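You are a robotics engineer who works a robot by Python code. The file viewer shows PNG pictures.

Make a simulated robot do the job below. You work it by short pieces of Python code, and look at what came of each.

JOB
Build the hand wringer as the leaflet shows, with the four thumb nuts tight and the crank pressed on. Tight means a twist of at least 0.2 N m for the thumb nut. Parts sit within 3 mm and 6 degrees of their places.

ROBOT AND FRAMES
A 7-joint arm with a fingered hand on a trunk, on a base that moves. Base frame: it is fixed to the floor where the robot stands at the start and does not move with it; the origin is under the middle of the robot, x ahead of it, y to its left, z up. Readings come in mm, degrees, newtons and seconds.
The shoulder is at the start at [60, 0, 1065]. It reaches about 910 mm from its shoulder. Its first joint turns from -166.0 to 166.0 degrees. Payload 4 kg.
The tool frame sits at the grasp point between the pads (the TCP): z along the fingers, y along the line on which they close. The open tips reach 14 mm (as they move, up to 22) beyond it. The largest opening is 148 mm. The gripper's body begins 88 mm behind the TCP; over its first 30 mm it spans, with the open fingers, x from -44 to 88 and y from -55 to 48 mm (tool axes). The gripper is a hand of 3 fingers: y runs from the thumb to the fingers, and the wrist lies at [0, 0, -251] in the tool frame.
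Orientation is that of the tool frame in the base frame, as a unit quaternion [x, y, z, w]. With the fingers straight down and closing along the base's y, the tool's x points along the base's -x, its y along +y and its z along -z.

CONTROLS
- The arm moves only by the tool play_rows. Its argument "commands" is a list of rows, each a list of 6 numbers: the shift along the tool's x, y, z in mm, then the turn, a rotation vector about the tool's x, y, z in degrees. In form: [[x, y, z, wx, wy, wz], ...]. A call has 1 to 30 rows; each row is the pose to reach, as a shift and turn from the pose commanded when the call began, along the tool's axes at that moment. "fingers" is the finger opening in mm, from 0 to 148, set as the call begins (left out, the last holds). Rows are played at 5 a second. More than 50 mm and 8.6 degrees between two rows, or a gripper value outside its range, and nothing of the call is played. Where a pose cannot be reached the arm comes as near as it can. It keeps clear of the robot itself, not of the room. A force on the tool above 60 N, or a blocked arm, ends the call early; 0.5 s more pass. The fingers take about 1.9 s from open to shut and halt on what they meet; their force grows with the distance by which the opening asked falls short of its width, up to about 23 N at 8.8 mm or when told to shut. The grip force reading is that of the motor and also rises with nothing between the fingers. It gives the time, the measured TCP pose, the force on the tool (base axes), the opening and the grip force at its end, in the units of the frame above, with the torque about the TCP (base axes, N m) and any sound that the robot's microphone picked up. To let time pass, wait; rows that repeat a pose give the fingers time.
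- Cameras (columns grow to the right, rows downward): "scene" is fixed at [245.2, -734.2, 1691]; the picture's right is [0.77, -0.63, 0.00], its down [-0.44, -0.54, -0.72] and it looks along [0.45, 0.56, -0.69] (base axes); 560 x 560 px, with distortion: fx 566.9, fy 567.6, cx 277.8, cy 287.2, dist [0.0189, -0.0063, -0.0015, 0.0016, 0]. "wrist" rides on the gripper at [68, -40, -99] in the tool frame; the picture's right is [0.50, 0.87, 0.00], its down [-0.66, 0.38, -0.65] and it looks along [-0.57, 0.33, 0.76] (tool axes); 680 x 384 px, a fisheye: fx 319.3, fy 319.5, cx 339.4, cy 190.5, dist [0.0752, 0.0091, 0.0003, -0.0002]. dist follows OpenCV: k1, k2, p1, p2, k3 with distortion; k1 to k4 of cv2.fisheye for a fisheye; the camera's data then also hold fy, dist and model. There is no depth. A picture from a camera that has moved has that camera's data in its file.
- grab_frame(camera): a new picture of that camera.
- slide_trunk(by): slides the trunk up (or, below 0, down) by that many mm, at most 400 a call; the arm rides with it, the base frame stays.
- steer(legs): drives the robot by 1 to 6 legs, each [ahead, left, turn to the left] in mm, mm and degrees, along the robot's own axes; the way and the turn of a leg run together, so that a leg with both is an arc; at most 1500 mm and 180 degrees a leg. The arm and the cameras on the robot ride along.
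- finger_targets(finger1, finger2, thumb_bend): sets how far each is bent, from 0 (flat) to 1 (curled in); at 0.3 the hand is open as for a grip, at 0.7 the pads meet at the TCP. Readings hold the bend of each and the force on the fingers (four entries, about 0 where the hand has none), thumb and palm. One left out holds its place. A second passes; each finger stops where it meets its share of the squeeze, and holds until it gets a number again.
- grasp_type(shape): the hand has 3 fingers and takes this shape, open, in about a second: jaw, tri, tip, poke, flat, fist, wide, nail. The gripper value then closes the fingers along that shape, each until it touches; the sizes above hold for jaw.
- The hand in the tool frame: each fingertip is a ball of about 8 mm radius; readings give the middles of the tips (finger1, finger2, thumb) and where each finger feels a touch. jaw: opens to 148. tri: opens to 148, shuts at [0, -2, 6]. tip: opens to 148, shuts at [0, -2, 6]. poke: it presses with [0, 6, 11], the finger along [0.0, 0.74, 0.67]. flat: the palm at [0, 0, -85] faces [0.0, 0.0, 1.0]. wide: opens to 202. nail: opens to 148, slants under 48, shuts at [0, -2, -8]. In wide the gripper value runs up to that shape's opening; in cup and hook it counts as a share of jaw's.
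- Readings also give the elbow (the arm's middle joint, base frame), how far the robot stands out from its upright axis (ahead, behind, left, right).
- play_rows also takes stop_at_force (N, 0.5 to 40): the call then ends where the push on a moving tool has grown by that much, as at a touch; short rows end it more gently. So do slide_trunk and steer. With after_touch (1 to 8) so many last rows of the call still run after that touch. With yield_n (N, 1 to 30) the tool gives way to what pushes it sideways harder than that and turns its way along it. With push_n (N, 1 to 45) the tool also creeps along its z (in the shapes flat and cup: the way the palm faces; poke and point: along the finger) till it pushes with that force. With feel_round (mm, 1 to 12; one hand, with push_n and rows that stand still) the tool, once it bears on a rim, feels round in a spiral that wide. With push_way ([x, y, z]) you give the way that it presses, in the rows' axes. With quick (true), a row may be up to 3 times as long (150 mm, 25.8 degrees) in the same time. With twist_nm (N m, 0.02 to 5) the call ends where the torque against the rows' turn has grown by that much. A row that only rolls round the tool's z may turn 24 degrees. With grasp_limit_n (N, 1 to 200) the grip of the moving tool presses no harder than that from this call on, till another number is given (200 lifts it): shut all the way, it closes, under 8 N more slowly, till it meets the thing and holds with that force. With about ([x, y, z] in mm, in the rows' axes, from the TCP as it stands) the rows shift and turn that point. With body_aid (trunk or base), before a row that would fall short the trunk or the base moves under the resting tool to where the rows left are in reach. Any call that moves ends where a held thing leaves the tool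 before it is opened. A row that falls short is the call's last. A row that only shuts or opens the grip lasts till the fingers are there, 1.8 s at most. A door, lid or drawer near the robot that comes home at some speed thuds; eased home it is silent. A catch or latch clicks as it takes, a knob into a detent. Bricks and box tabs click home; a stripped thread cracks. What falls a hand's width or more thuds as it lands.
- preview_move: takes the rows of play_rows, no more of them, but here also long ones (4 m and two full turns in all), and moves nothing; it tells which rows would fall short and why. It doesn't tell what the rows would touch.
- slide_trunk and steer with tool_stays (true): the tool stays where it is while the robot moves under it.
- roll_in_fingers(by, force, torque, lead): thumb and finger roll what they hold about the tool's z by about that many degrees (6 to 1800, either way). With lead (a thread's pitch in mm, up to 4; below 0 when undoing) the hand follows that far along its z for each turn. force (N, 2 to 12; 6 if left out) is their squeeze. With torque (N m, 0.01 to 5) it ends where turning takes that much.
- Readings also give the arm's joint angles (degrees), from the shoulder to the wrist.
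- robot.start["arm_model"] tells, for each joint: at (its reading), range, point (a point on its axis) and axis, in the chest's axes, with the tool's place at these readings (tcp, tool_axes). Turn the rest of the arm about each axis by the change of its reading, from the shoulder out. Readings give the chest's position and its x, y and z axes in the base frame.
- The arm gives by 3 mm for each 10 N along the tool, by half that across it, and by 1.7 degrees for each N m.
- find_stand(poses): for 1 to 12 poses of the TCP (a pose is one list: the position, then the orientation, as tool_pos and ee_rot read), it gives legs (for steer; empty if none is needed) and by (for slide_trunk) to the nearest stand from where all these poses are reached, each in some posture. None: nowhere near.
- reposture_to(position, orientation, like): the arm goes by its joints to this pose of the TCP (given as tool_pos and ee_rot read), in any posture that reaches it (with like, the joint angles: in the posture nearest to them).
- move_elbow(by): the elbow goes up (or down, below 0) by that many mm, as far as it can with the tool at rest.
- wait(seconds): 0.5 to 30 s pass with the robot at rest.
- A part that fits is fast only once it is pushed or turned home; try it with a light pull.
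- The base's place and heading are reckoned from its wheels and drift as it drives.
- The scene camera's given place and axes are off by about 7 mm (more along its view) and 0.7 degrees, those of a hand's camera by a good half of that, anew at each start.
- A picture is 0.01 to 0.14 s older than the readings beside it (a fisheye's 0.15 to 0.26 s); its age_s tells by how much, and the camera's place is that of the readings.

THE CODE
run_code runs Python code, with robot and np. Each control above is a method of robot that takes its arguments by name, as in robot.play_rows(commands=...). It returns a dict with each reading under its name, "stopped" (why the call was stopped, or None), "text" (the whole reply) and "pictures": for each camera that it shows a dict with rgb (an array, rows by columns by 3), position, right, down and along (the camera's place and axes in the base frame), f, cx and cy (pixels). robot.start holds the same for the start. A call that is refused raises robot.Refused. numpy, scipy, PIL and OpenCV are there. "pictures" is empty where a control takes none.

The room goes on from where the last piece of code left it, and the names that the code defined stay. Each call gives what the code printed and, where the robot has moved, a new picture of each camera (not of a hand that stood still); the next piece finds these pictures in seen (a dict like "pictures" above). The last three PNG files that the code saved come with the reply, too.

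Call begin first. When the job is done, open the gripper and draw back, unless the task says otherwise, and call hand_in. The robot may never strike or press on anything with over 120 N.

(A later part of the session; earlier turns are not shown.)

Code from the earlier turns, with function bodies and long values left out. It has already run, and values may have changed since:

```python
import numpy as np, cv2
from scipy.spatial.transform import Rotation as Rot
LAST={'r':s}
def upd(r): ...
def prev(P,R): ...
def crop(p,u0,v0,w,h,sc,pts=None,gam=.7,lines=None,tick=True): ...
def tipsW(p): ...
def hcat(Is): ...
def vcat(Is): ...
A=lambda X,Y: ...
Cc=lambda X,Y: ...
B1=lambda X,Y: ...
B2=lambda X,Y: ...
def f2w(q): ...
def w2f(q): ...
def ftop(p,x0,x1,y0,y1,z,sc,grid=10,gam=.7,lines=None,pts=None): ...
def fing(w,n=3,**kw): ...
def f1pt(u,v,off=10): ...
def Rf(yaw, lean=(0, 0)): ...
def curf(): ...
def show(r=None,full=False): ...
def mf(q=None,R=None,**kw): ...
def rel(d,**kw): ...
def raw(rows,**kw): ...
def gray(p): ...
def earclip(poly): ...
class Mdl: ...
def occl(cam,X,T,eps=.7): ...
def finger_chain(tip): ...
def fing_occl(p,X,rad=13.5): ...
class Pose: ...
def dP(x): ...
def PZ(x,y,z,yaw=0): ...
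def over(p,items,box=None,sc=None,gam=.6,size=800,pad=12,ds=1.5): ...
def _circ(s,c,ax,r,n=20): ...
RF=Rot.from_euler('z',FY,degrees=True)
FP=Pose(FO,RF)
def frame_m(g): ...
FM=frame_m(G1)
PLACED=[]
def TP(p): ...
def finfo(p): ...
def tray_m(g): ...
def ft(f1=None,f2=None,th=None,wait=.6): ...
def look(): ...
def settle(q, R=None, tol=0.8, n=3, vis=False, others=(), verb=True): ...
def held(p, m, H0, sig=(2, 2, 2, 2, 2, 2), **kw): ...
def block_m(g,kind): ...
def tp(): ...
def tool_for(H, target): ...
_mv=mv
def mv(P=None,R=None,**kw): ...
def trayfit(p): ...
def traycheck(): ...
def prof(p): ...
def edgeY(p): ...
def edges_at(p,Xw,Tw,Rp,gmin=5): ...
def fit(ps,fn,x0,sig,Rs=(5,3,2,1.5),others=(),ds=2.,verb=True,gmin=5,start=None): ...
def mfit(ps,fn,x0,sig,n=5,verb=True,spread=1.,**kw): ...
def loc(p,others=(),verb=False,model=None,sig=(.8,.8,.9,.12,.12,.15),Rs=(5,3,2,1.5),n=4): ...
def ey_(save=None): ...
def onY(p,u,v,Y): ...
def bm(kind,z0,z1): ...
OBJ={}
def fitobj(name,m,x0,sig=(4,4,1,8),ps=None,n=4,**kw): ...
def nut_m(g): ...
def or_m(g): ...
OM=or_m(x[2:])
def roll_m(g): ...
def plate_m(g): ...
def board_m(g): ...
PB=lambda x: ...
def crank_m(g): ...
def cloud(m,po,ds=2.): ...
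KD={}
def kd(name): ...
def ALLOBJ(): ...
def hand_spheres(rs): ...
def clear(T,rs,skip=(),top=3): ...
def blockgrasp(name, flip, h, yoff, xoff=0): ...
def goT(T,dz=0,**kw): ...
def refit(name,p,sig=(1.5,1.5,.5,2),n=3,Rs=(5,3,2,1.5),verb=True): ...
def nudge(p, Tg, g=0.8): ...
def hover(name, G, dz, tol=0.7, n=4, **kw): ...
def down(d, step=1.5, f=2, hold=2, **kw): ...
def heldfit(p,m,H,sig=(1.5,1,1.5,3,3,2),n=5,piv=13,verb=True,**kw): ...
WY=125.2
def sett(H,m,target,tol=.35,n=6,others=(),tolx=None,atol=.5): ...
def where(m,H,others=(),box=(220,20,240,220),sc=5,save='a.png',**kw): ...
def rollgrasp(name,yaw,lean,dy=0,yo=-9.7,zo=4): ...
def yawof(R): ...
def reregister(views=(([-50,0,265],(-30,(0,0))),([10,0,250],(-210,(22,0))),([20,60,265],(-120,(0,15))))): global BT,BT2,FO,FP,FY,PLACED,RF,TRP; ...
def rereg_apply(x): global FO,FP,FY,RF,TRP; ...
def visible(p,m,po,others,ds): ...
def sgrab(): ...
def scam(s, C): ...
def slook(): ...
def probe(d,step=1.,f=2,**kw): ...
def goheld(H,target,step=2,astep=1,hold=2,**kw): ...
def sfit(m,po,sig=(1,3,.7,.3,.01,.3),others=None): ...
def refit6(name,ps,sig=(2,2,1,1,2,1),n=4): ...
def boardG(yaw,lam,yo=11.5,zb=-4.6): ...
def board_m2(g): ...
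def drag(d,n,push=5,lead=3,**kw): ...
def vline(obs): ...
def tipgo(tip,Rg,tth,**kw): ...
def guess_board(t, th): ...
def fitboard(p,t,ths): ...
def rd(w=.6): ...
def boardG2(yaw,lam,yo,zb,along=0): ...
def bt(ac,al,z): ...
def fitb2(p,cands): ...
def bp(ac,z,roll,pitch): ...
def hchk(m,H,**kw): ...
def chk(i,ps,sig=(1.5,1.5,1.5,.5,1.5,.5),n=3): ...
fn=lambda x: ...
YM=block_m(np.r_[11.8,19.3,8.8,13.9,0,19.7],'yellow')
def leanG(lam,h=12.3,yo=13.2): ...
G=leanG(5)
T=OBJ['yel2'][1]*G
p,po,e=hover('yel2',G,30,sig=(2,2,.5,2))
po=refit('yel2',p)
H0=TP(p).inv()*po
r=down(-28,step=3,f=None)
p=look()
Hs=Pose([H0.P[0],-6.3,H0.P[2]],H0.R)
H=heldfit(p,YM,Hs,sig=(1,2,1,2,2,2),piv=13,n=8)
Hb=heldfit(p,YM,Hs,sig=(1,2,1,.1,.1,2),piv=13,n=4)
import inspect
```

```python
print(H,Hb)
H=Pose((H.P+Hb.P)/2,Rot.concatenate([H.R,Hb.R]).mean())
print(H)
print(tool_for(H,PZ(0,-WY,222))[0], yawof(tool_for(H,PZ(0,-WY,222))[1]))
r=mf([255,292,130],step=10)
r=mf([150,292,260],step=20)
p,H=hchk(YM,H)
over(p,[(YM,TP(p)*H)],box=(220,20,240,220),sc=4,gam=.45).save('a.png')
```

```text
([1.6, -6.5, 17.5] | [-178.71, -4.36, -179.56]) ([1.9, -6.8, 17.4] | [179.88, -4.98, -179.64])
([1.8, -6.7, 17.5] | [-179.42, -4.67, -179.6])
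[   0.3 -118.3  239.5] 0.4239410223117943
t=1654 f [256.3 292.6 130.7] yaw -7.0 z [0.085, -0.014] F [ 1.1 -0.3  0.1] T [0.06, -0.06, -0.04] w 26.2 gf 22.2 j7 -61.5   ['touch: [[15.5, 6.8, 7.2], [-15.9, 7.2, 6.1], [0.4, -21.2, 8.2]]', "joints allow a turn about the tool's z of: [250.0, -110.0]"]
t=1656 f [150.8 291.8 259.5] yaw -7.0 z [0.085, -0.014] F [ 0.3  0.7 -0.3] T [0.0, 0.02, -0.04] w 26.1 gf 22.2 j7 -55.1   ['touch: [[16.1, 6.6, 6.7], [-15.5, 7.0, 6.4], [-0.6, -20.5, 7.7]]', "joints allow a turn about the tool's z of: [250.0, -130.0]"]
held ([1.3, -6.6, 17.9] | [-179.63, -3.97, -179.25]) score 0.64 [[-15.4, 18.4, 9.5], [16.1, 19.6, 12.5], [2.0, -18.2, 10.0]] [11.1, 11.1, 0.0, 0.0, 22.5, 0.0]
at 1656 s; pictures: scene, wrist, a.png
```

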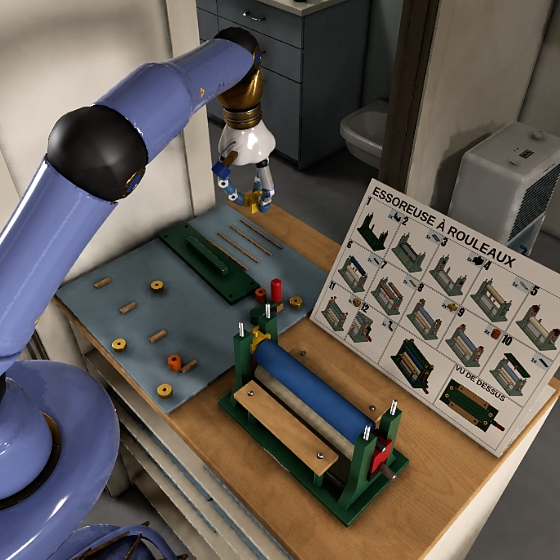

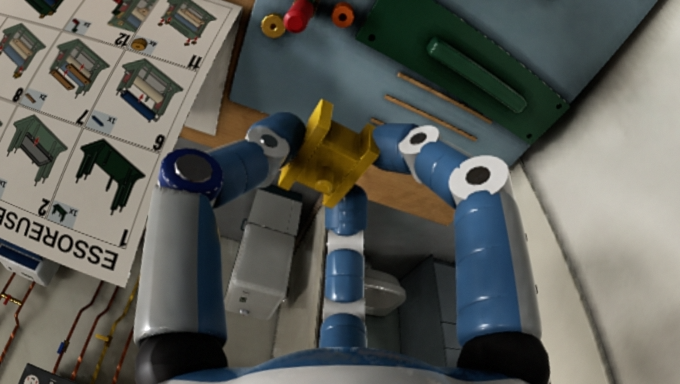

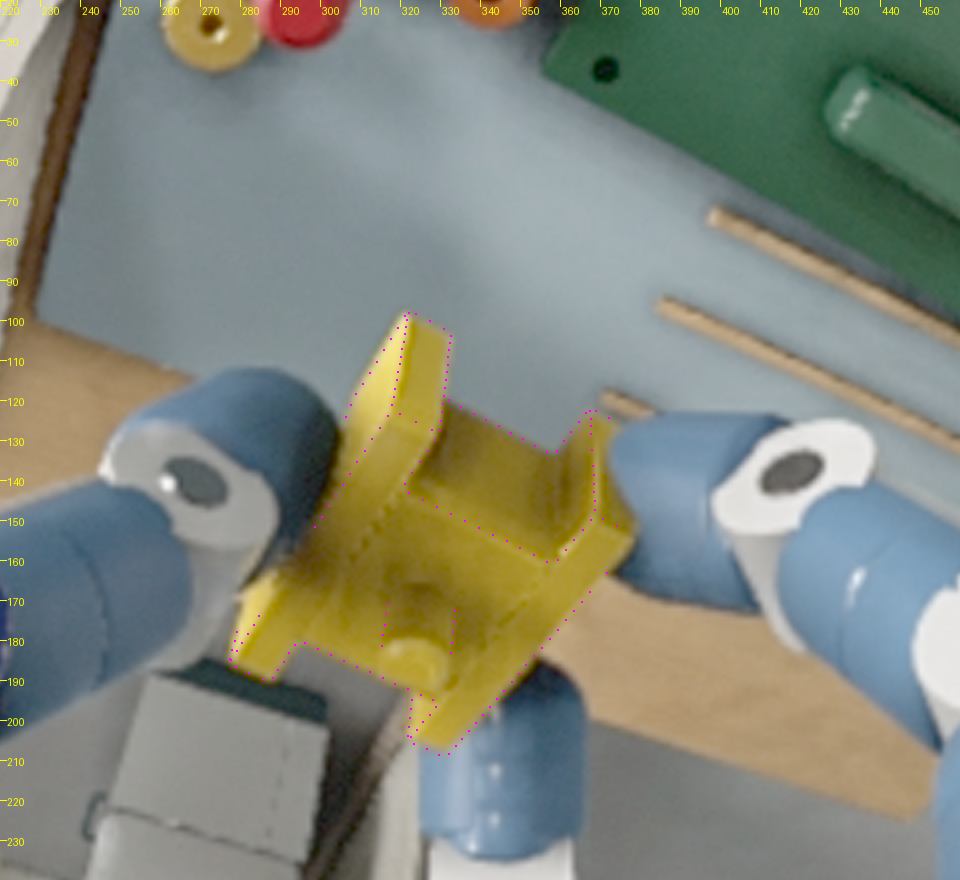

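```python
q,Rq=tool_for(H,PZ(0,-WY,222))
print(prev(f2w(q),Rq))
r=mf([40,200,275],step=25)
r=mf([q[0],q[1],275],Rq,step=25)
r=mf(q,Rq,step=10)
p,H=hchk(YM,H)
p=sett(H,YM,PZ(0,-WY,205),tol=.8,n=3)
over(p,[(YM,TP(p)*H),(FM,FP)],box=(220,20,240,220),sc=4,gam=.45).save('a.png')
```

```text
every row is in reach
fingertips at the last pose, as now bent (base frame): [[603.0, -476.0, 1091.0], [635.0, -472.0, 1094.0], [622.0, -512.0, 1092.0]]
{'stopped': None, 'text': 'every row is in reach\nfingertips at the last pose, as now bent (base frame): [[603.0, -476.0, 1091.0], [635.0, -472.0, 1094.0], [622.0, -512.0, 1092.0]]', 'every row is in reach': '', 'fingertips at the last pose, as now bent (base frame)': [[603.0, -476.0, 1091.0], [635.0, -472.0, 1094.0], [622.0, -512.0, 1092.0]], 'pictures': {}}
t=1658 f [ 38.4 199.6 274. ] yaw -7.0 z [0.083, -0.012] F [ 0.2  0.2 -0.8] T [0.0, 0.03, -0.03] w 25.9 gf 22.5 j7 -69.8   ['touch: [[15.7, 6.9, 6.3], [-15.6, 7.2, 7.0], [0.5, -20.8, 7.8]]', "joints allow a turn about the tool's z of: [250.0, -140.0]"]
t=1661 f [   2.7 -120.2  275.4] yaw 0.7 z [0.064, -0.006] F [ 0.6 -0.4 -0.4] T [-0.05, -0.01, -0.02] w 25.8 gf 22.5 j7 -113.0   ['touch: [[15.3, 7.4, 6.7], [-14.3, 7.1, 6.8], [-0.1, -21.7, 7.9]]', "joints allow a turn about the tool's z of: [310.0, -70.0]"]
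t=1662 f [  -1.5 -115.6  240.2] yaw 0.8 z [0.08, -0.006] F [-0.3 -0.1 -0.6] T [0.0, 0.0, -0.03] w 25.8 gf 23.3 j7 -112.1   ['touch: [[14.5, 7.6, 6.6], [-14.7, 7.9, 6.3], [0.2, -21.1, 8.0]]', "joints allow a turn about the tool's z of: [310.0, -80.0]"]
held ([1.3, -6.6, 17.7] | [-179.27, -4.56, -179.63]) score 0.66 [[-14.9, 19.0, 9.9], [15.8, 18.6, 11.8], [1.9, -18.1, 10.0]] [11.4, 11.4, 0.0, 0.0, 22.7, 0.0]
sett 2 ([-0.0, -124.5, 205.3] | [0.06, -0.09, 0.32]) [0.4, -0.2, 0.1, -0.2, -0.1, -0.1]
at 1667 s; pictures: scene, wrist, a.png
```

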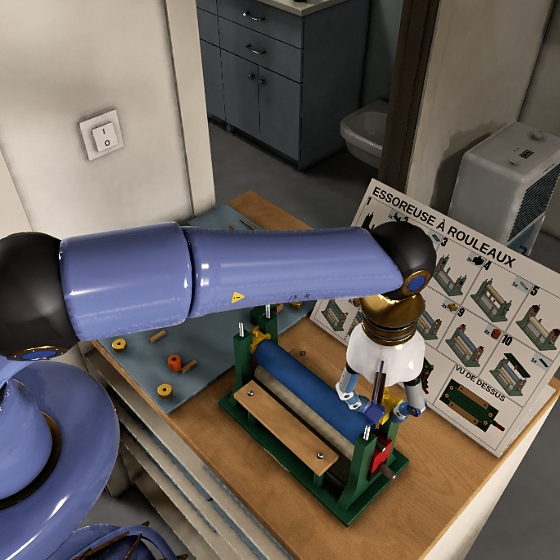

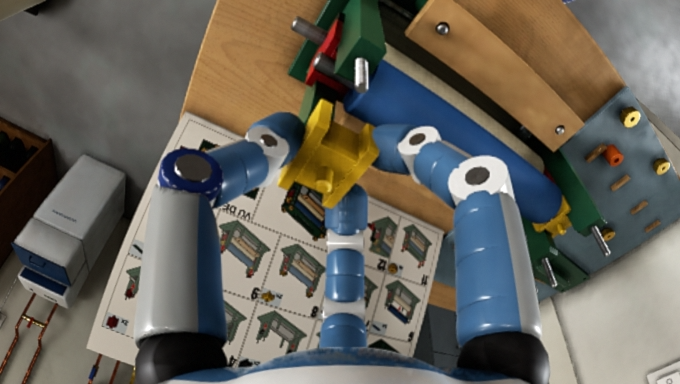

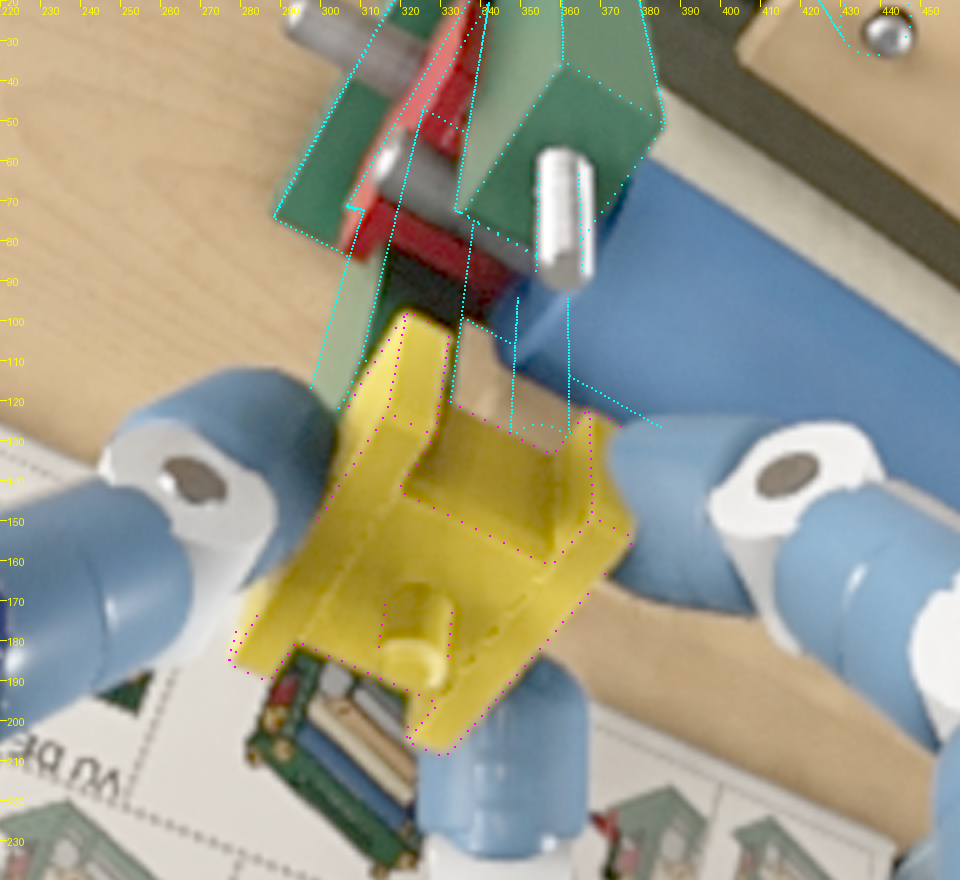

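```python
r=goheld(H,PZ(0,-WY,174),step=3,stop_at_force=3); show()
p=sett(H,YM,PZ(0,-WY,173),tol=.35,tolx=.6)
over(p,[(YM,TP(p)*H),(FM,FP)],box=(220,20,240,220),sc=4,gam=.45).save('a.png')
```

```text
t=1670 f [  -1.4 -119.8  191.8] yaw 0.3 z [0.071, -0.014] F [-0.3  0.  -0.4] T [-0.03, 0.0, -0.03] w 25.8 gf 22.4 j7 -110.0   ['mean force: [-0.78, 0.04, -0.22]', 'touch: [[15.3, 6.8, 6.6], [-15.0, 7.2, 6.5], [0.4, -20.7, 8.1]]', "joints allow a turn about the tool's z of: [340.0, -80.0]"]
sett 2 ([0.6, -125.2, 174.1] | [0.07, 0.01, -0.19]) [-0.3, 0.3, -0.8, -0.1, -0.1, -0.0]
at 1672 s; pictures: scene, wrist, a.png
```

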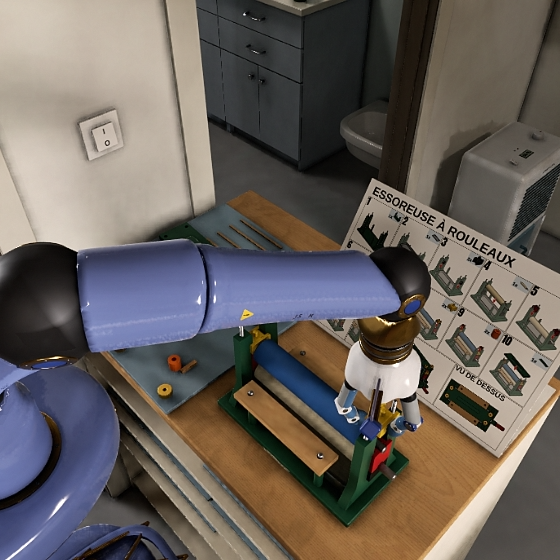

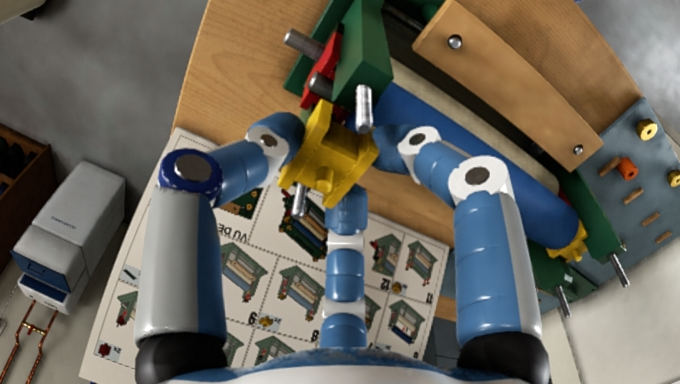

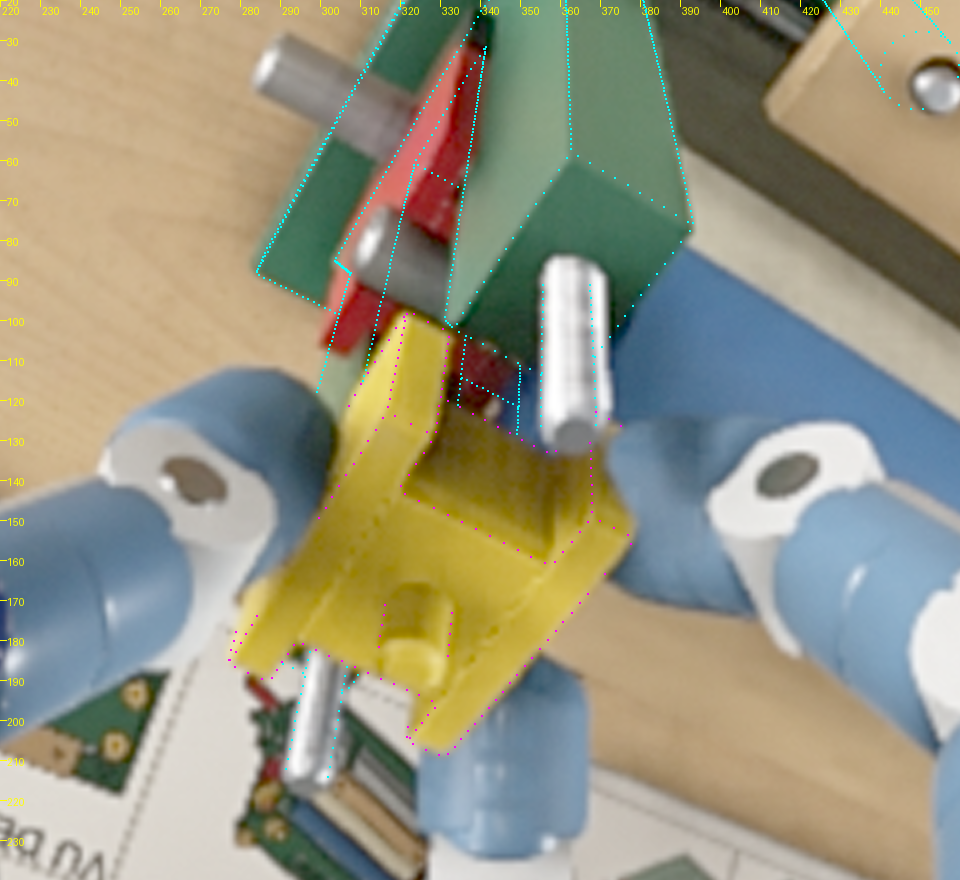

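```python
r=down(14,step=1,f=4)
p=where(YM,H,save=None)
if not r['stopped']:
    r=down(24,step=1,f=3)
    p,H=hchk(YM,H)
    p=where(YM,H,sc=4)
```

```text
t=1676 f [   0.6 -118.8  178.3] yaw 0.2 z [0.078, -0.011] F [-0.7  0.3  0.4] T [-0.01, 0.01, 0.0] w 25.8 gf 22.8 j7 -109.5   ['mean force: [-0.72, -0.02, -0.35]', 'touch: [[14.7, 7.5, 6.7], [-14.3, 7.2, 7.4], [0.6, -20.9, 7.4]]', "joints allow a turn about the tool's z of: [340.0, -80.0]"]
held at ([0.2, -125.4, 160.0] | [0.1, 0.01, -0.23]) [-0.8, 0.1, -0.4, -0.1, -0.1, -0.0]
t=1680 f [  -0.9 -119.2  160.5] yaw 0.2 z [0.076, -0.011] F [ 0.4 -0.9  2.3] T [0.03, 0.0, 0.03] w 25.8 gf 22.8 j7 -109.0 | stop: stopped in row 21: the force on the tool changed by as much as was asked; the commanded pose now lies on the row's line, as far along as the tool got ['touch: [[14.7, 9.2, 8.1], [-15.3, 7.5, 7.0], [0.3, -21.1, 8.0]]', "joints allow a turn about the tool's z of: [340.0, -80.0]", "stopped in row 21: the force on the tool changed by as much as was asked; the commanded pose now lies on the row's line, as far along as the tool got"]
held ([1.5, -6.6, 16.9] | [-179.53, -4.52, -179.23]) score 0.60 [[-14.8, 18.8, 9.1], [16.3, 19.0, 11.8], [1.3, -17.6, 8.7]] [13.3, 11.0, 0.0, 0.1, 22.2, 0.1]
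held at ([-0.3, -125.7, 143.1] | [-0.06, -0.02, -0.65]) [0.8, -0.5, -1.1, -0.1, -0.1, -0.1]
at 1680 s; pictures: scene, wrist, a.png
```

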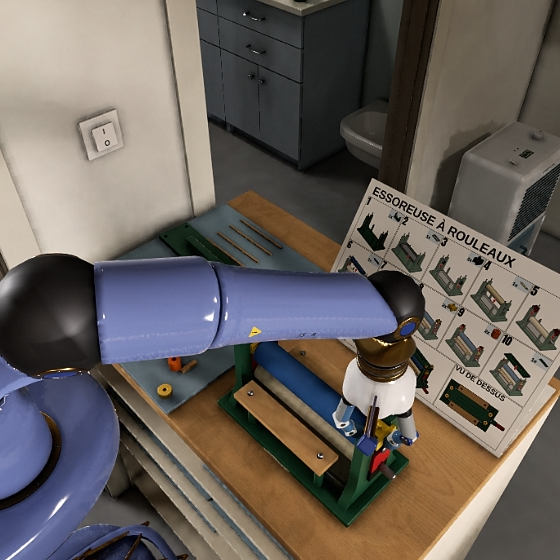

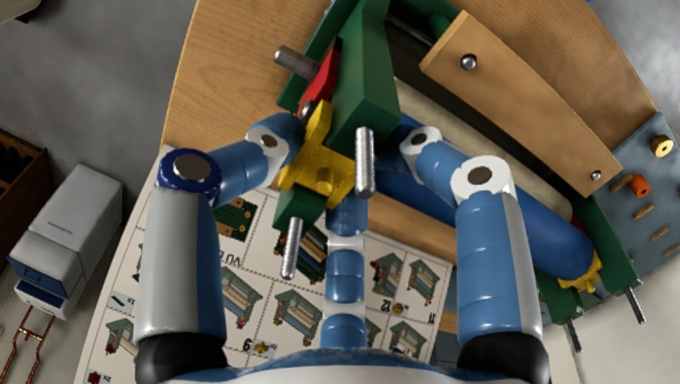

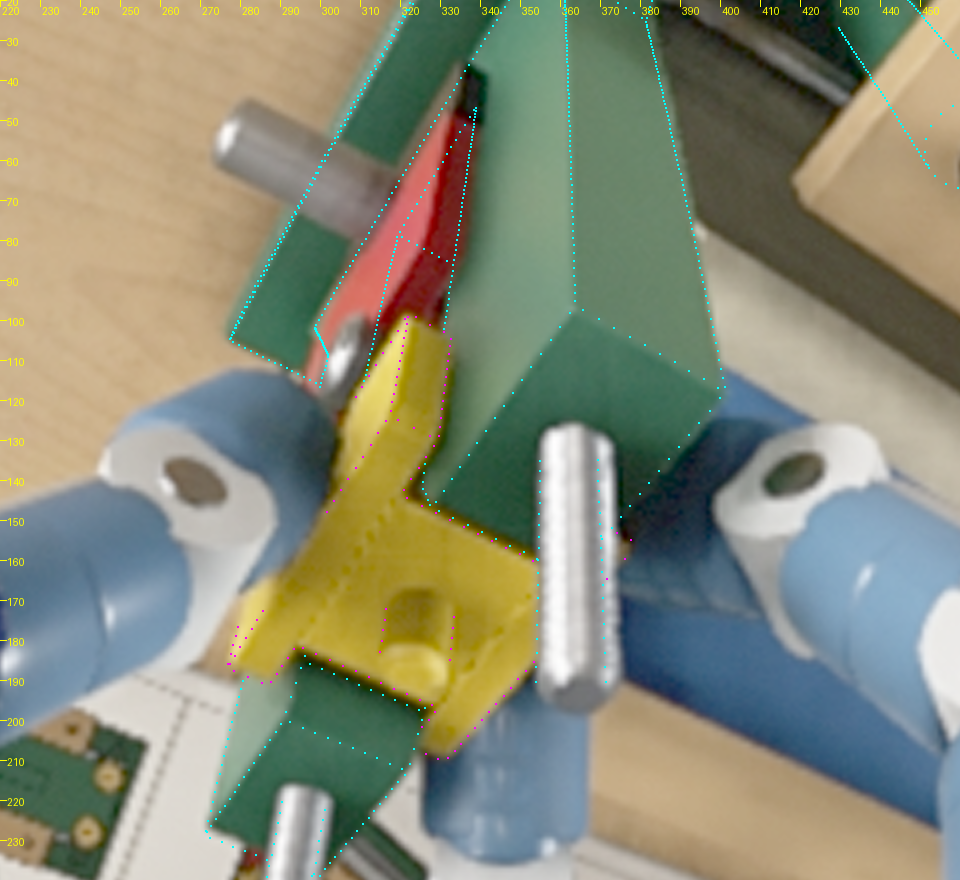

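```python
r=down(-1.5,step=1,f=None)
r=ft(.6,.6,.56,wait=1)
print(r['text'][-400:])
p1=look()
r=down(-50,step=5,f=4)
p2=look()
del OBJ['yel2']; KD.clear()
PLACED.append((YM,FP*PZ(0,-WY,124.7)))
p1=loc(p1,PLACED); p2=loc(p2,PLACED)
po=chk(-1,[p1,p2])
hcat([over(p_,[(YM,po),(FM,FP)]+PLACED[:-1],box=(240,20,200,200),sc=4,gam=.45) for p_ in (p1,p2)]).save('a.png')
```

```text
t=1681 f [  -0.7 -119.5  161.6] yaw 0.2 z [0.076, -0.011] F [-1.7 -0.9 -0.7] T [0.0, 0.03, 0.01] w 25.9 gf 22.1 j7 -108.9   ['mean force: [-0.68, 0.25, -0.01]', 'touch: [[15.1, 7.7, 7.0], [-14.9, 7.1, 5.8], [-0.6, -21.3, 7.8]]', "joints allow a turn about the tool's z of: [340.0, -80.0]"]
tips [[23.2, 14.3, 5.7], [-22.3, 13.6, 5.9], [0.1, -33.6, 5.3]] ff [0.1, 0.0, 0.0, 0.0, 0.0, 0.1] None 
ips: [[23.2, 14.3, 5.7], [-22.3, 13.6, 5.9], [0.1, -33.6, 5.3]]
joint angles: [72.5, 41.7, 50.6, 89.2, -33.2, 61.3, -108.9]
elbow: [305.8, -393.5, 1375.9]
trunk travel left (down, up): [-576.0, 14.0]
robot x, y, heading: [147.0, -169.8, 0.2]
stands out: [529.0, 310.0, 309.0, 393.0]
chest position: [146.1, -171.5, 1141.4]
chest axes: [[1.0, 0.0091, 0.0], [-0.0091, 1.0, 0.0001], [0.0, -0.0001, 1.0]]
t=1686 f [   0.4 -118.6  210.4] yaw 0.2 z [0.078, -0.011] F [-1.  -0.   0.8] T [0.02, 0.0, 0.01] w 37.6 gf 0.1 j7 -111.2   ['mean force: [0.04, -0.33, 0.03]', "joints allow a turn about the tool's z of: [340.0, -80.0]"]
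-1 ([-0.4, -125.6, 126.4] | [-0.63, 0.21, -0.37]) score 0.79 283
at 1686 s; pictures: scene, wrist, a.png
```

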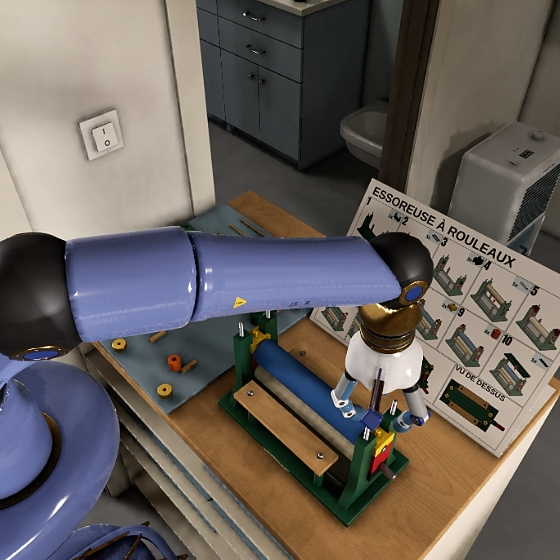

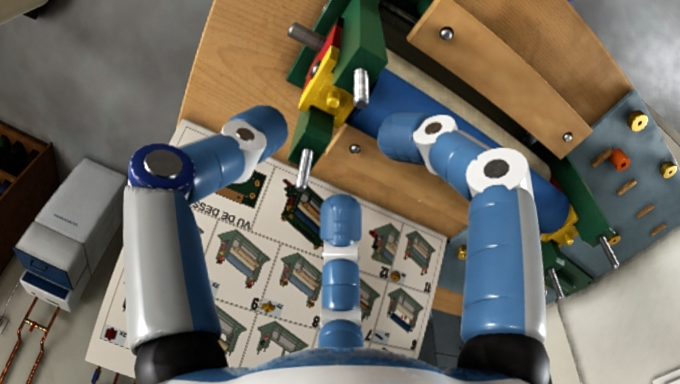

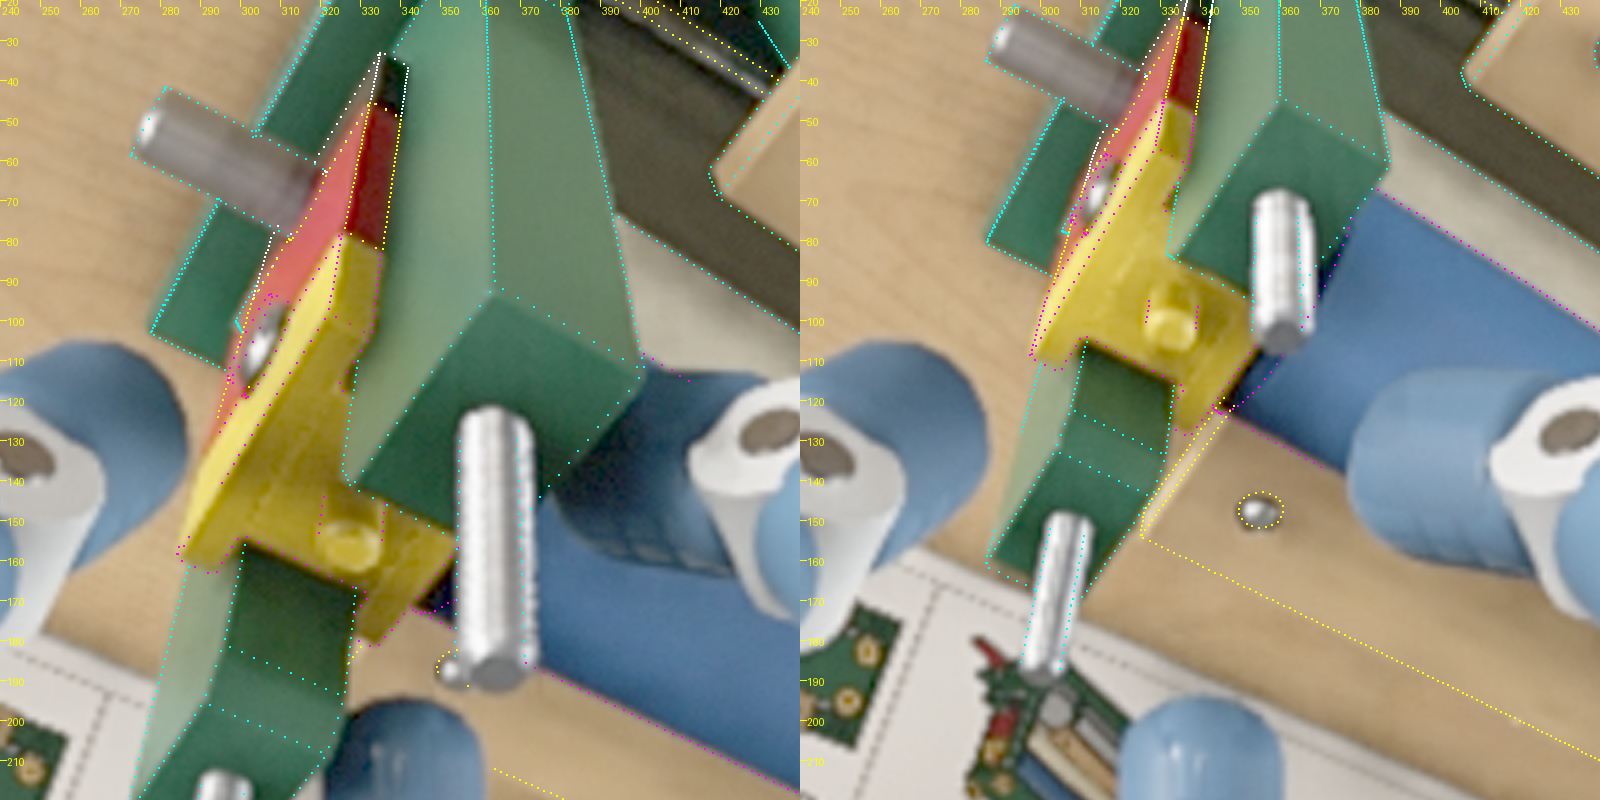

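```python
r=mf([0,-130,260],step=15)
r=ft(.35,.35,.35,wait=0)
r=mf([0,-260,250],Rf(60,(0,15)),step=20)
r=mf([0,-260,150],step=15,stop_at_force=5)
p3=loc(look(),PLACED)
po=chk(-1,[p1,p2,p3])
over(p3,[(YM,po),(FM,FP)]+PLACED[:-1],box=(260,10,160,160),sc=6,gam=.5).save('a.png')
crop(p3,260,10,160,160,6,gam=.5).save('b.png')
```

```text
t=1687 f [   0.  -129.2  260.2] yaw 0.2 z [0.078, -0.011] F [-0.9  0.2 -0.3] T [0.0, -0.02, -0.01] w 37.6 gf 0.0 j7 -114.2   ["joints allow a turn about the tool's z of: [310.0, -70.0]"]
tips [[62.6, 36.0, 5.6], [-62.2, 36.0, 5.4], [-0.3, -75.0, 6.6]] ff [0.0, 0.0, 0.1, 0.0, 0.0, 0.0] None 
t=1690 f [  -2.4 -225.5  254.1] yaw 43.9 z [0.054, 0.192] F [ 0.4 -0.5  0. ] T [-0.01, 0.02, 0.0] w 110.7 gf 0.0 j7 -173.0   ['out of reach, approached as far as the arm can: row 7 (row 7: joint 7 at its end (1 is at the shoulder); short by 7.0 mm and 3.0 degrees)', "joints allow a turn about the tool's z of: [350.0, 0.0]"]
t=1695 f [   1.9 -257.6  149.3] yaw 43.8 z [0.052, 0.192] F [ 0.4  0.8 -0.1] T [-0.05, -0.03, 0.0] w 110.7 gf 0.0 j7 -173.4   ["joints allow a turn about the tool's z of: [350.0, 0.0]"]
-1 ([0.1, -125.4, 125.3] | [-0.48, -0.31, -0.38]) score 0.71 439
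at 1695 s; pictures: scene, wrist, a.png, b.png
```

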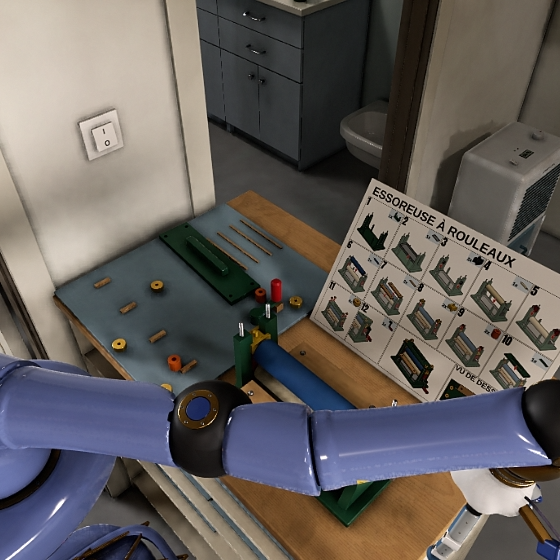

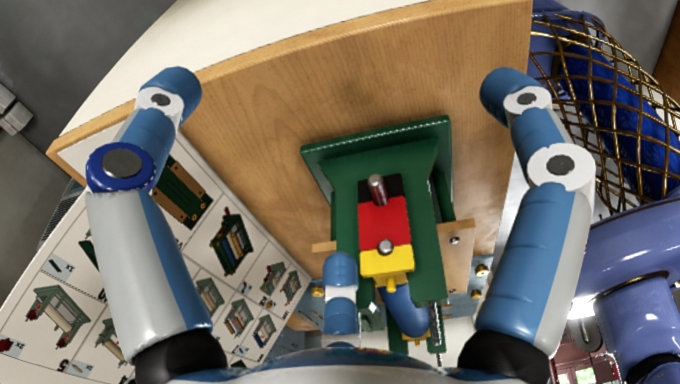

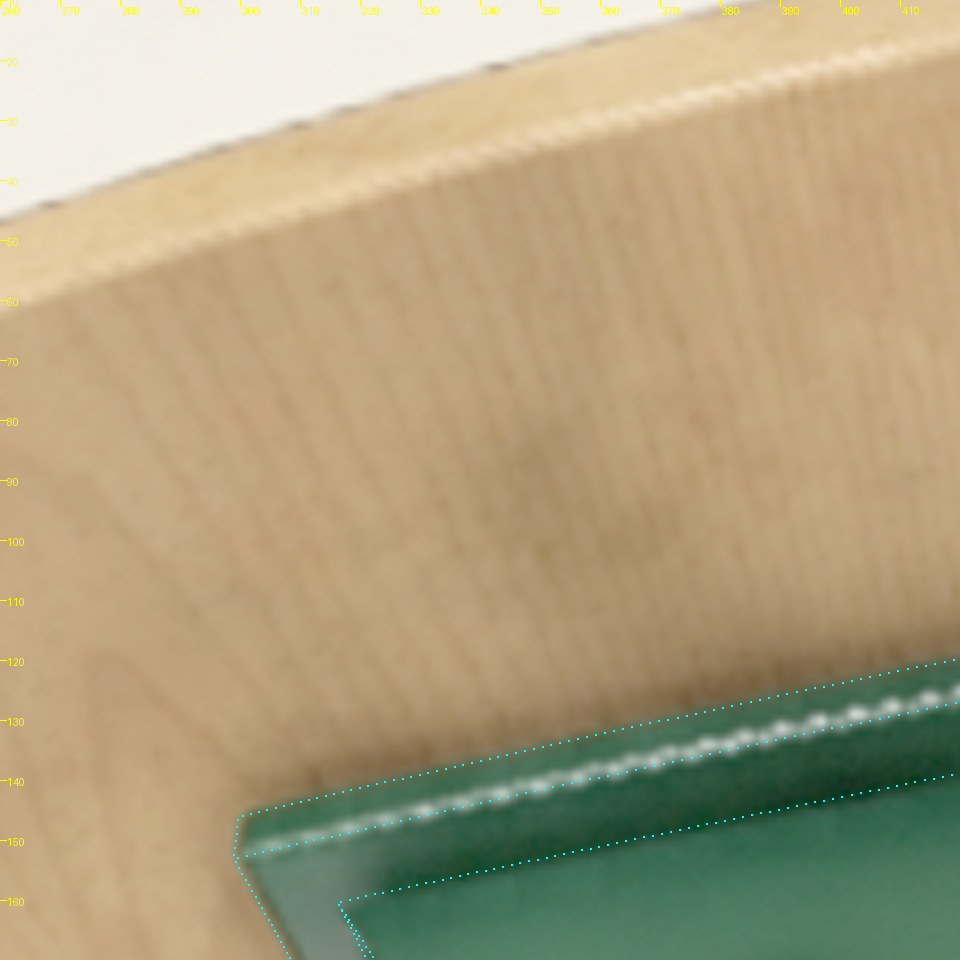

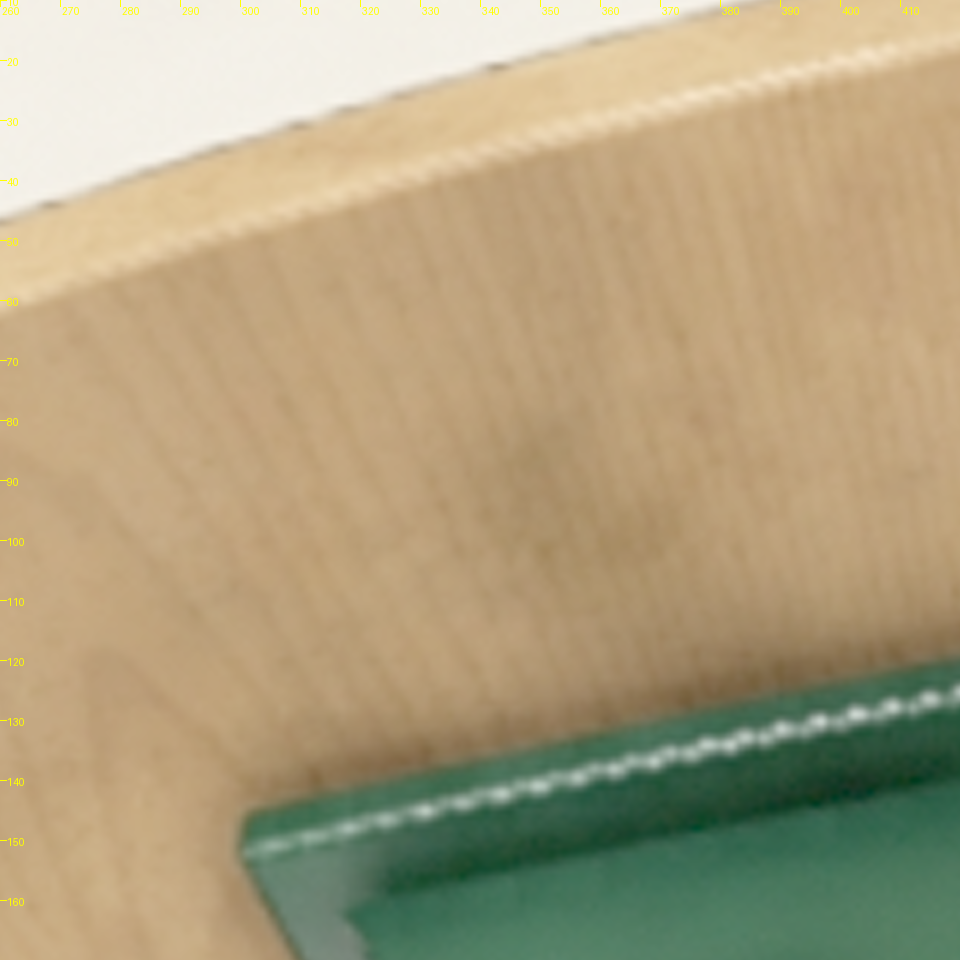

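```python
hcat([over(p3,[(YM,po),(FM,FP)]+PLACED[:-1],box=(330,160,110,150),sc=6,gam=.5),crop(p3,330,160,110,150,6,gam=.5)]).save('a.png')
r=LAST['r']; print(r['text']); print(w2f(r['elbow']))
PR=p3
```

```text
clock: 1695.0
tool_pos: [631.8, -624.9, 1009.3]
ee_rot: [-0.4, 0.911, 0.082, 0.057]
contact_force: [0.3, 0.8, -0.1]
wrist_torque: [-0.05, -0.03, 0.0]
grip_width: 110.7
grasp_force: 0.0
shape: fingers
bend: [0.35, 0.35, 0.35]
finger forces: [0.0, 0.1, 0.1, 0.0, 0.1, 0.0]
fingertips: [[63.1, 36.2, 6.1], [-62.9, 35.5, 5.7], [-0.5, -73.3, 6.5]]
joint angles: [62.1, 82.2, 101.4, 23.0, -86.9, 106.6, -173.4]
elbow: [394.1, -448.4, 1193.7]
joints allow a turn about the tool's z of: [350.0, 0.0]
trunk travel left (down, up): [-576.0, 14.0]
robot x, y, heading: [147.0, -169.8, 0.2]
stands out: [548.0, 310.0, 308.0, 585.0]
chest position: [145.6, -172.3, 1142.1]
chest axes: [[1.0, 0.0091, -0.0001], [-0.0091, 1.0, 0.0001], [0.0001, -0.0001, 1.0]]
[-222.5  -64.4  333.7]
at 1695 s; pictures: a.png
```

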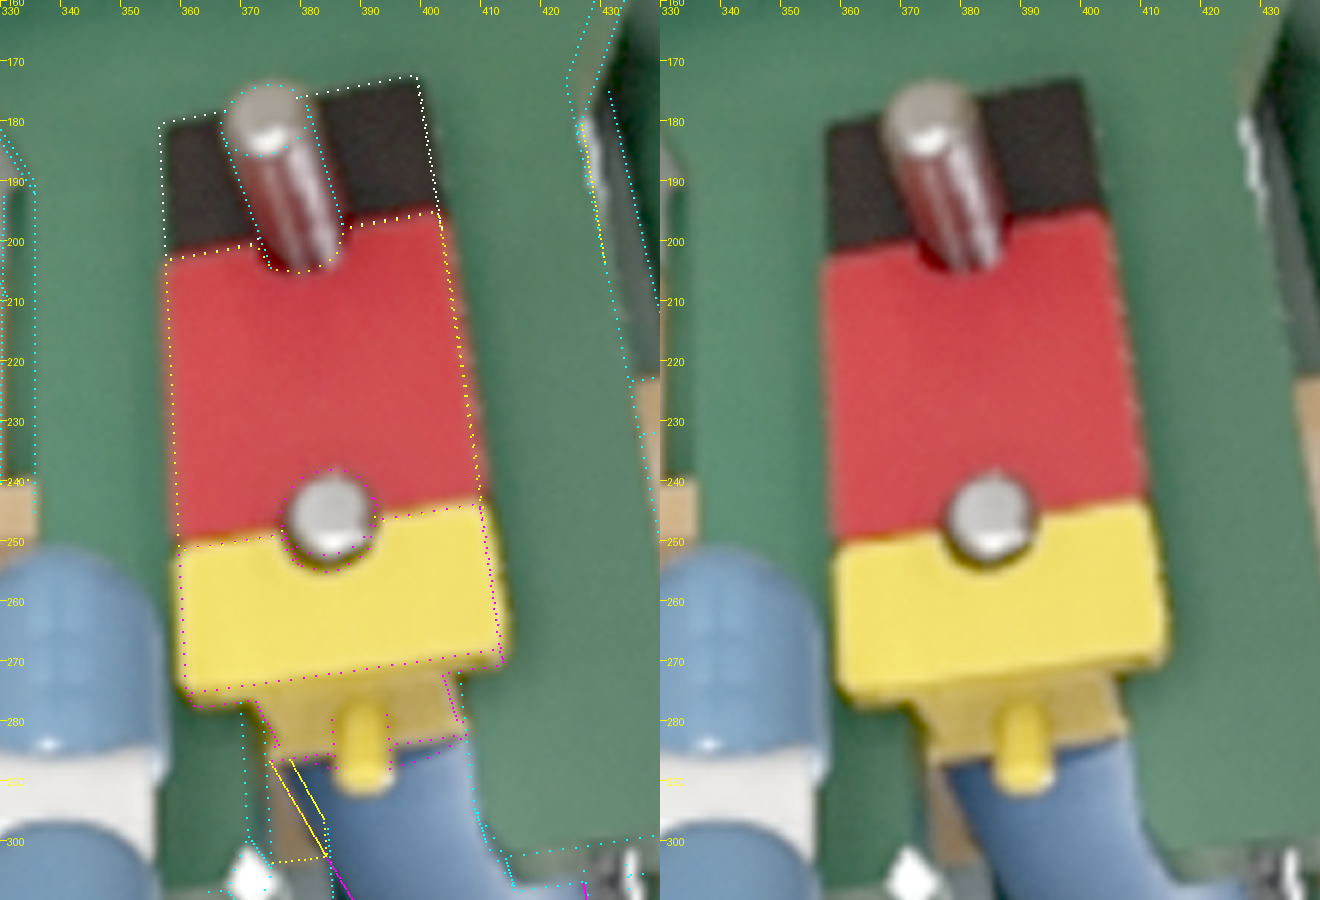

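```python
PLACED[-1]=(YM,FP*PZ(-0.1,-125.4,124.8))
r=mf([0,-260,280],step=15)
r=mf([-20,-100,290],Rf(0),step=25)
print(w2f(LAST['r']['elbow']))
r=mf([-70,230,280],Rf(0),step=30)
r=upd(robot.move_elbow(by=100)); print(w2f(r['elbow']), r['joint angles'])
r=ft(.69,.69,.48,wait=0)
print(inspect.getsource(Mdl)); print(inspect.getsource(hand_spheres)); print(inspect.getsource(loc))
for k,v in OBJ.items(): print(k,FP.inv()*v[1])
```

```text
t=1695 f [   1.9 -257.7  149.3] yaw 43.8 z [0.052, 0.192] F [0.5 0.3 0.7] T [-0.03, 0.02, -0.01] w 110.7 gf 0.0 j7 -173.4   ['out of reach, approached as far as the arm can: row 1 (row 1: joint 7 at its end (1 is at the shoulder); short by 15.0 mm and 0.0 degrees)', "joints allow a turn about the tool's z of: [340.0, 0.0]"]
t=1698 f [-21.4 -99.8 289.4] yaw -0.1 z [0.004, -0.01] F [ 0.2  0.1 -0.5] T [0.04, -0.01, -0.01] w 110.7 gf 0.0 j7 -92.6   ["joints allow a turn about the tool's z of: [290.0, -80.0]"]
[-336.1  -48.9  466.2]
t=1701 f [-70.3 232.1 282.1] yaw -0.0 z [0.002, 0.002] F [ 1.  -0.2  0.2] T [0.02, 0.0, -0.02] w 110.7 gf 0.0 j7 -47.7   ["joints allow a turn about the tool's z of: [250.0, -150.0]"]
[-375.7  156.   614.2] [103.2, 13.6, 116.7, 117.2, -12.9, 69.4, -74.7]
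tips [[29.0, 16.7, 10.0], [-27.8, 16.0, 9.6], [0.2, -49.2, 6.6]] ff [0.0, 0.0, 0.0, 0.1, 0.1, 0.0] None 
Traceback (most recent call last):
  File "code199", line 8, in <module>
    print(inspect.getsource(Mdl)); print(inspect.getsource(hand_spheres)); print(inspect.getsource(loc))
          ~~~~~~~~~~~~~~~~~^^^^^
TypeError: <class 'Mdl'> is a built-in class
at 1703 s; pictures: scene, wrist
```

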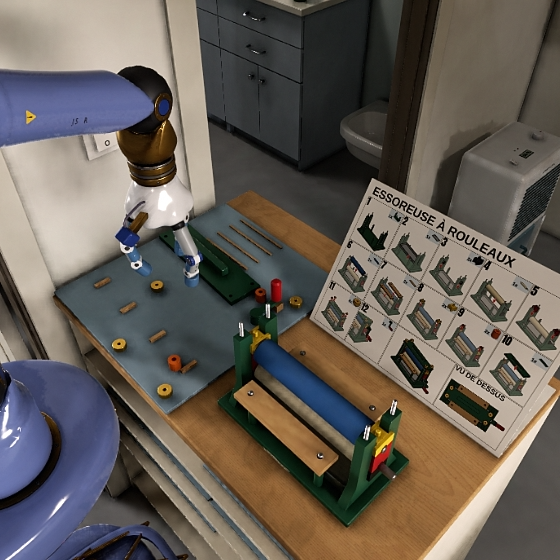

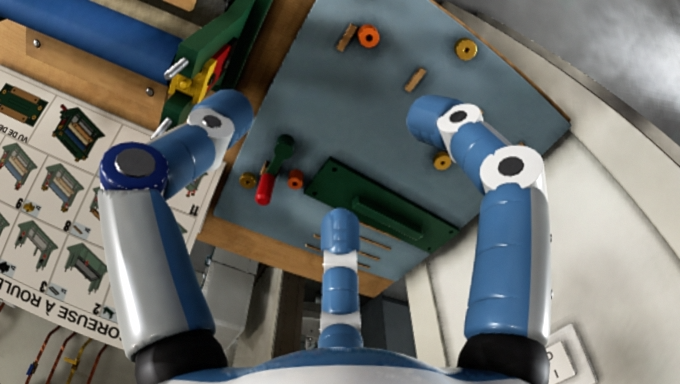

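```python
_mv0=_mv
def _mv(P=None,R=None,**kw):
    r=_mv0(P,R,**kw)
    if 'out of reach' in r['text']:
        show(r); raise RuntimeError('fell short')
    return r
s=slook()
try:
    x=sfit(FM,FP,(3,3,1,.3,.3,1))
    print(x)
except Exception as e: print('E',e)
over(s,[(FM,FP)]+PLACED,box=(200,290,240,250),sc=4).save('a.png')
for k,v in OBJ.items(): print(k,FP.inv()*v[1])
print([a for a in dir(OM) if not a.startswith('__')])
```

```text
mfit [0.22, 0.36, -0.48, 0.06, -0.03, 0.04] sd [0.15, 0.17, 0.35, 0.04, 0.06, 0.03] n 1593 score 0.74
scene ([0.2, 0.4, -0.5] | [0.06, -0.03, 0.04])
({'position': array([ 246.8, -730.2, 1698.5]), 'right': array([ 0.8, -0.6, -0. ]), 'down': array([-0.4, -0.5, -0.7]), 'along': array([ 0.5,  0.6, -0.7]), 'f': 566.9, 'cx': 277.8, 'cy': 287.2, 'fy': 567.6, 'dist': array([ 0., -0., -0.,  0.,  0.]), 'model': 'radial', 'age_s': 0.069, 'rgb': array([[[187, 176, 159],
        [187, 176, 160],
        [186, 175, 159],
        ...,
        [ 28,  24,  18],
        [ 32,  27,  21],
        [ 44,  39,  32]],

       [[186, 175, 160],
        [186, 175, 159],
        [187, 176, 160],
        ...,
        [ 28,  24,  18],
        [ 34,  29,  23],
        [ 43,  38,  31]],

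       [[187, 177, 161],
        [186, 176, 160],
        [187, 177, 160],
        ...,
        [ 30,  26,  20],
        [ 37,  33,  26],
        [ 45,  40,  33]],

       ...,

       [[ 92, 101, 149],
        [ 92, 101, 149],
        [ 95, 104, 153],
        ...,
        [ 89,  84,  79],
        [ 88,  83,  78],
        [ 89,  84,  79]],

       [[ 92, 102, 150],
        [ 96, 105, 154],
        [ 98, 107, 156],
        ...,
        [ 89,  84,  79],
        [ 89,  84,  79],
        [ 89,  84,  79]],

       [[ 95, 104, 153],
        [ 97, 106, 155],
        [ 98, 107, 157],
        ...,
        [ 89,  85,  78],
        [ 90,  85,  80],
        [ 90,  84,  79]]], shape=(560, 560, 3), dtype=uint8), 'lin': [array([[202. , 201.9, 201.3, ...,  48.3,  55. ,  66.6],
       [201.4, 201.4, 201.8, ...,  49.3,  56.8,  66.3],
       [201.7, 201.3, 201.8, ...,  51.5,  59.9,  68.3],
       ...,
       [118.8, 119.4, 121.8, ..., 115.7, 115.2, 115.7],
       [119.4, 122.1, 124. , ..., 115.6, 115.8, 115.9],
       [121.5, 123.3, 124.3, ..., 115.8, 116.6, 116.7]], shape=(560, 560)), array([[193. , 192.9, 192.4, ...,  43. ,  48.7,  60.7],
       [192.5, 192.5, 193. , ...,  44.1,  50.7,  60.3],
       [193.5, 193. , 193.6, ...,  46.6,  54.9,  62.7],
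       ...,
       [127.5, 128. , 130.3, ..., 110.9, 110.3, 110.8],
       [128.6, 130.7, 132.5, ..., 110.9, 110.9, 110.9],
       [130.1, 131.8, 132.7, ..., 111.6, 111.7, 111. ]], shape=(560, 560)), array([[179.1, 179.5, 179. , ...,  34.4,  40.5,  52.1],
       [179.7, 179.2, 179.5, ...,  35.7,  42.5,  51.7],
       [180.2, 179.6, 179.6, ...,  38.2,  46. ,  54. ],
       ...,
       [170.6, 171.3, 173.9, ..., 105.8, 105.3, 105.9],
       [171.8, 174.2, 176. , ..., 105.6, 105.9, 105.9],
       [173.8, 175.4, 176.6, ..., 105.1, 106.5, 106. ]], shape=(560, 560))]}, ([611.5, -367.7, 859.5] | [0.06, -0.03, 4.18]))
nut1 ([-130.6, 370.2, 7.9] | [0.0, 0.0, 0.0])
nut2 ([-130.4, 223.4, 8.0] | [0.0, 0.0, -0.0])
nut3 ([10.7, 450.9, 8.1] | [0.0, 0.0, -0.01])
nut4 ([188.0, 218.5, 7.9] | [0.0, 0.0, 0.0])
or1 ([-81.0, 262.5, 7.3] | [0.0, 0.0, 0.0])
or2 ([149.6, 282.1, 8.3] | [0.0, 0.0, -0.0])
plate ([140.0, 446.2, 19.3] | [0.0, 0.0, -4.36])
crank ([103.3, 243.9, 8.0] | [0.0, 0.0, -1.01])
['C', 'E', 'O', 'T', 'box', 'circ', 'cyl', 'prism', 'samples']
at 1703 s; pictures: a.png
```

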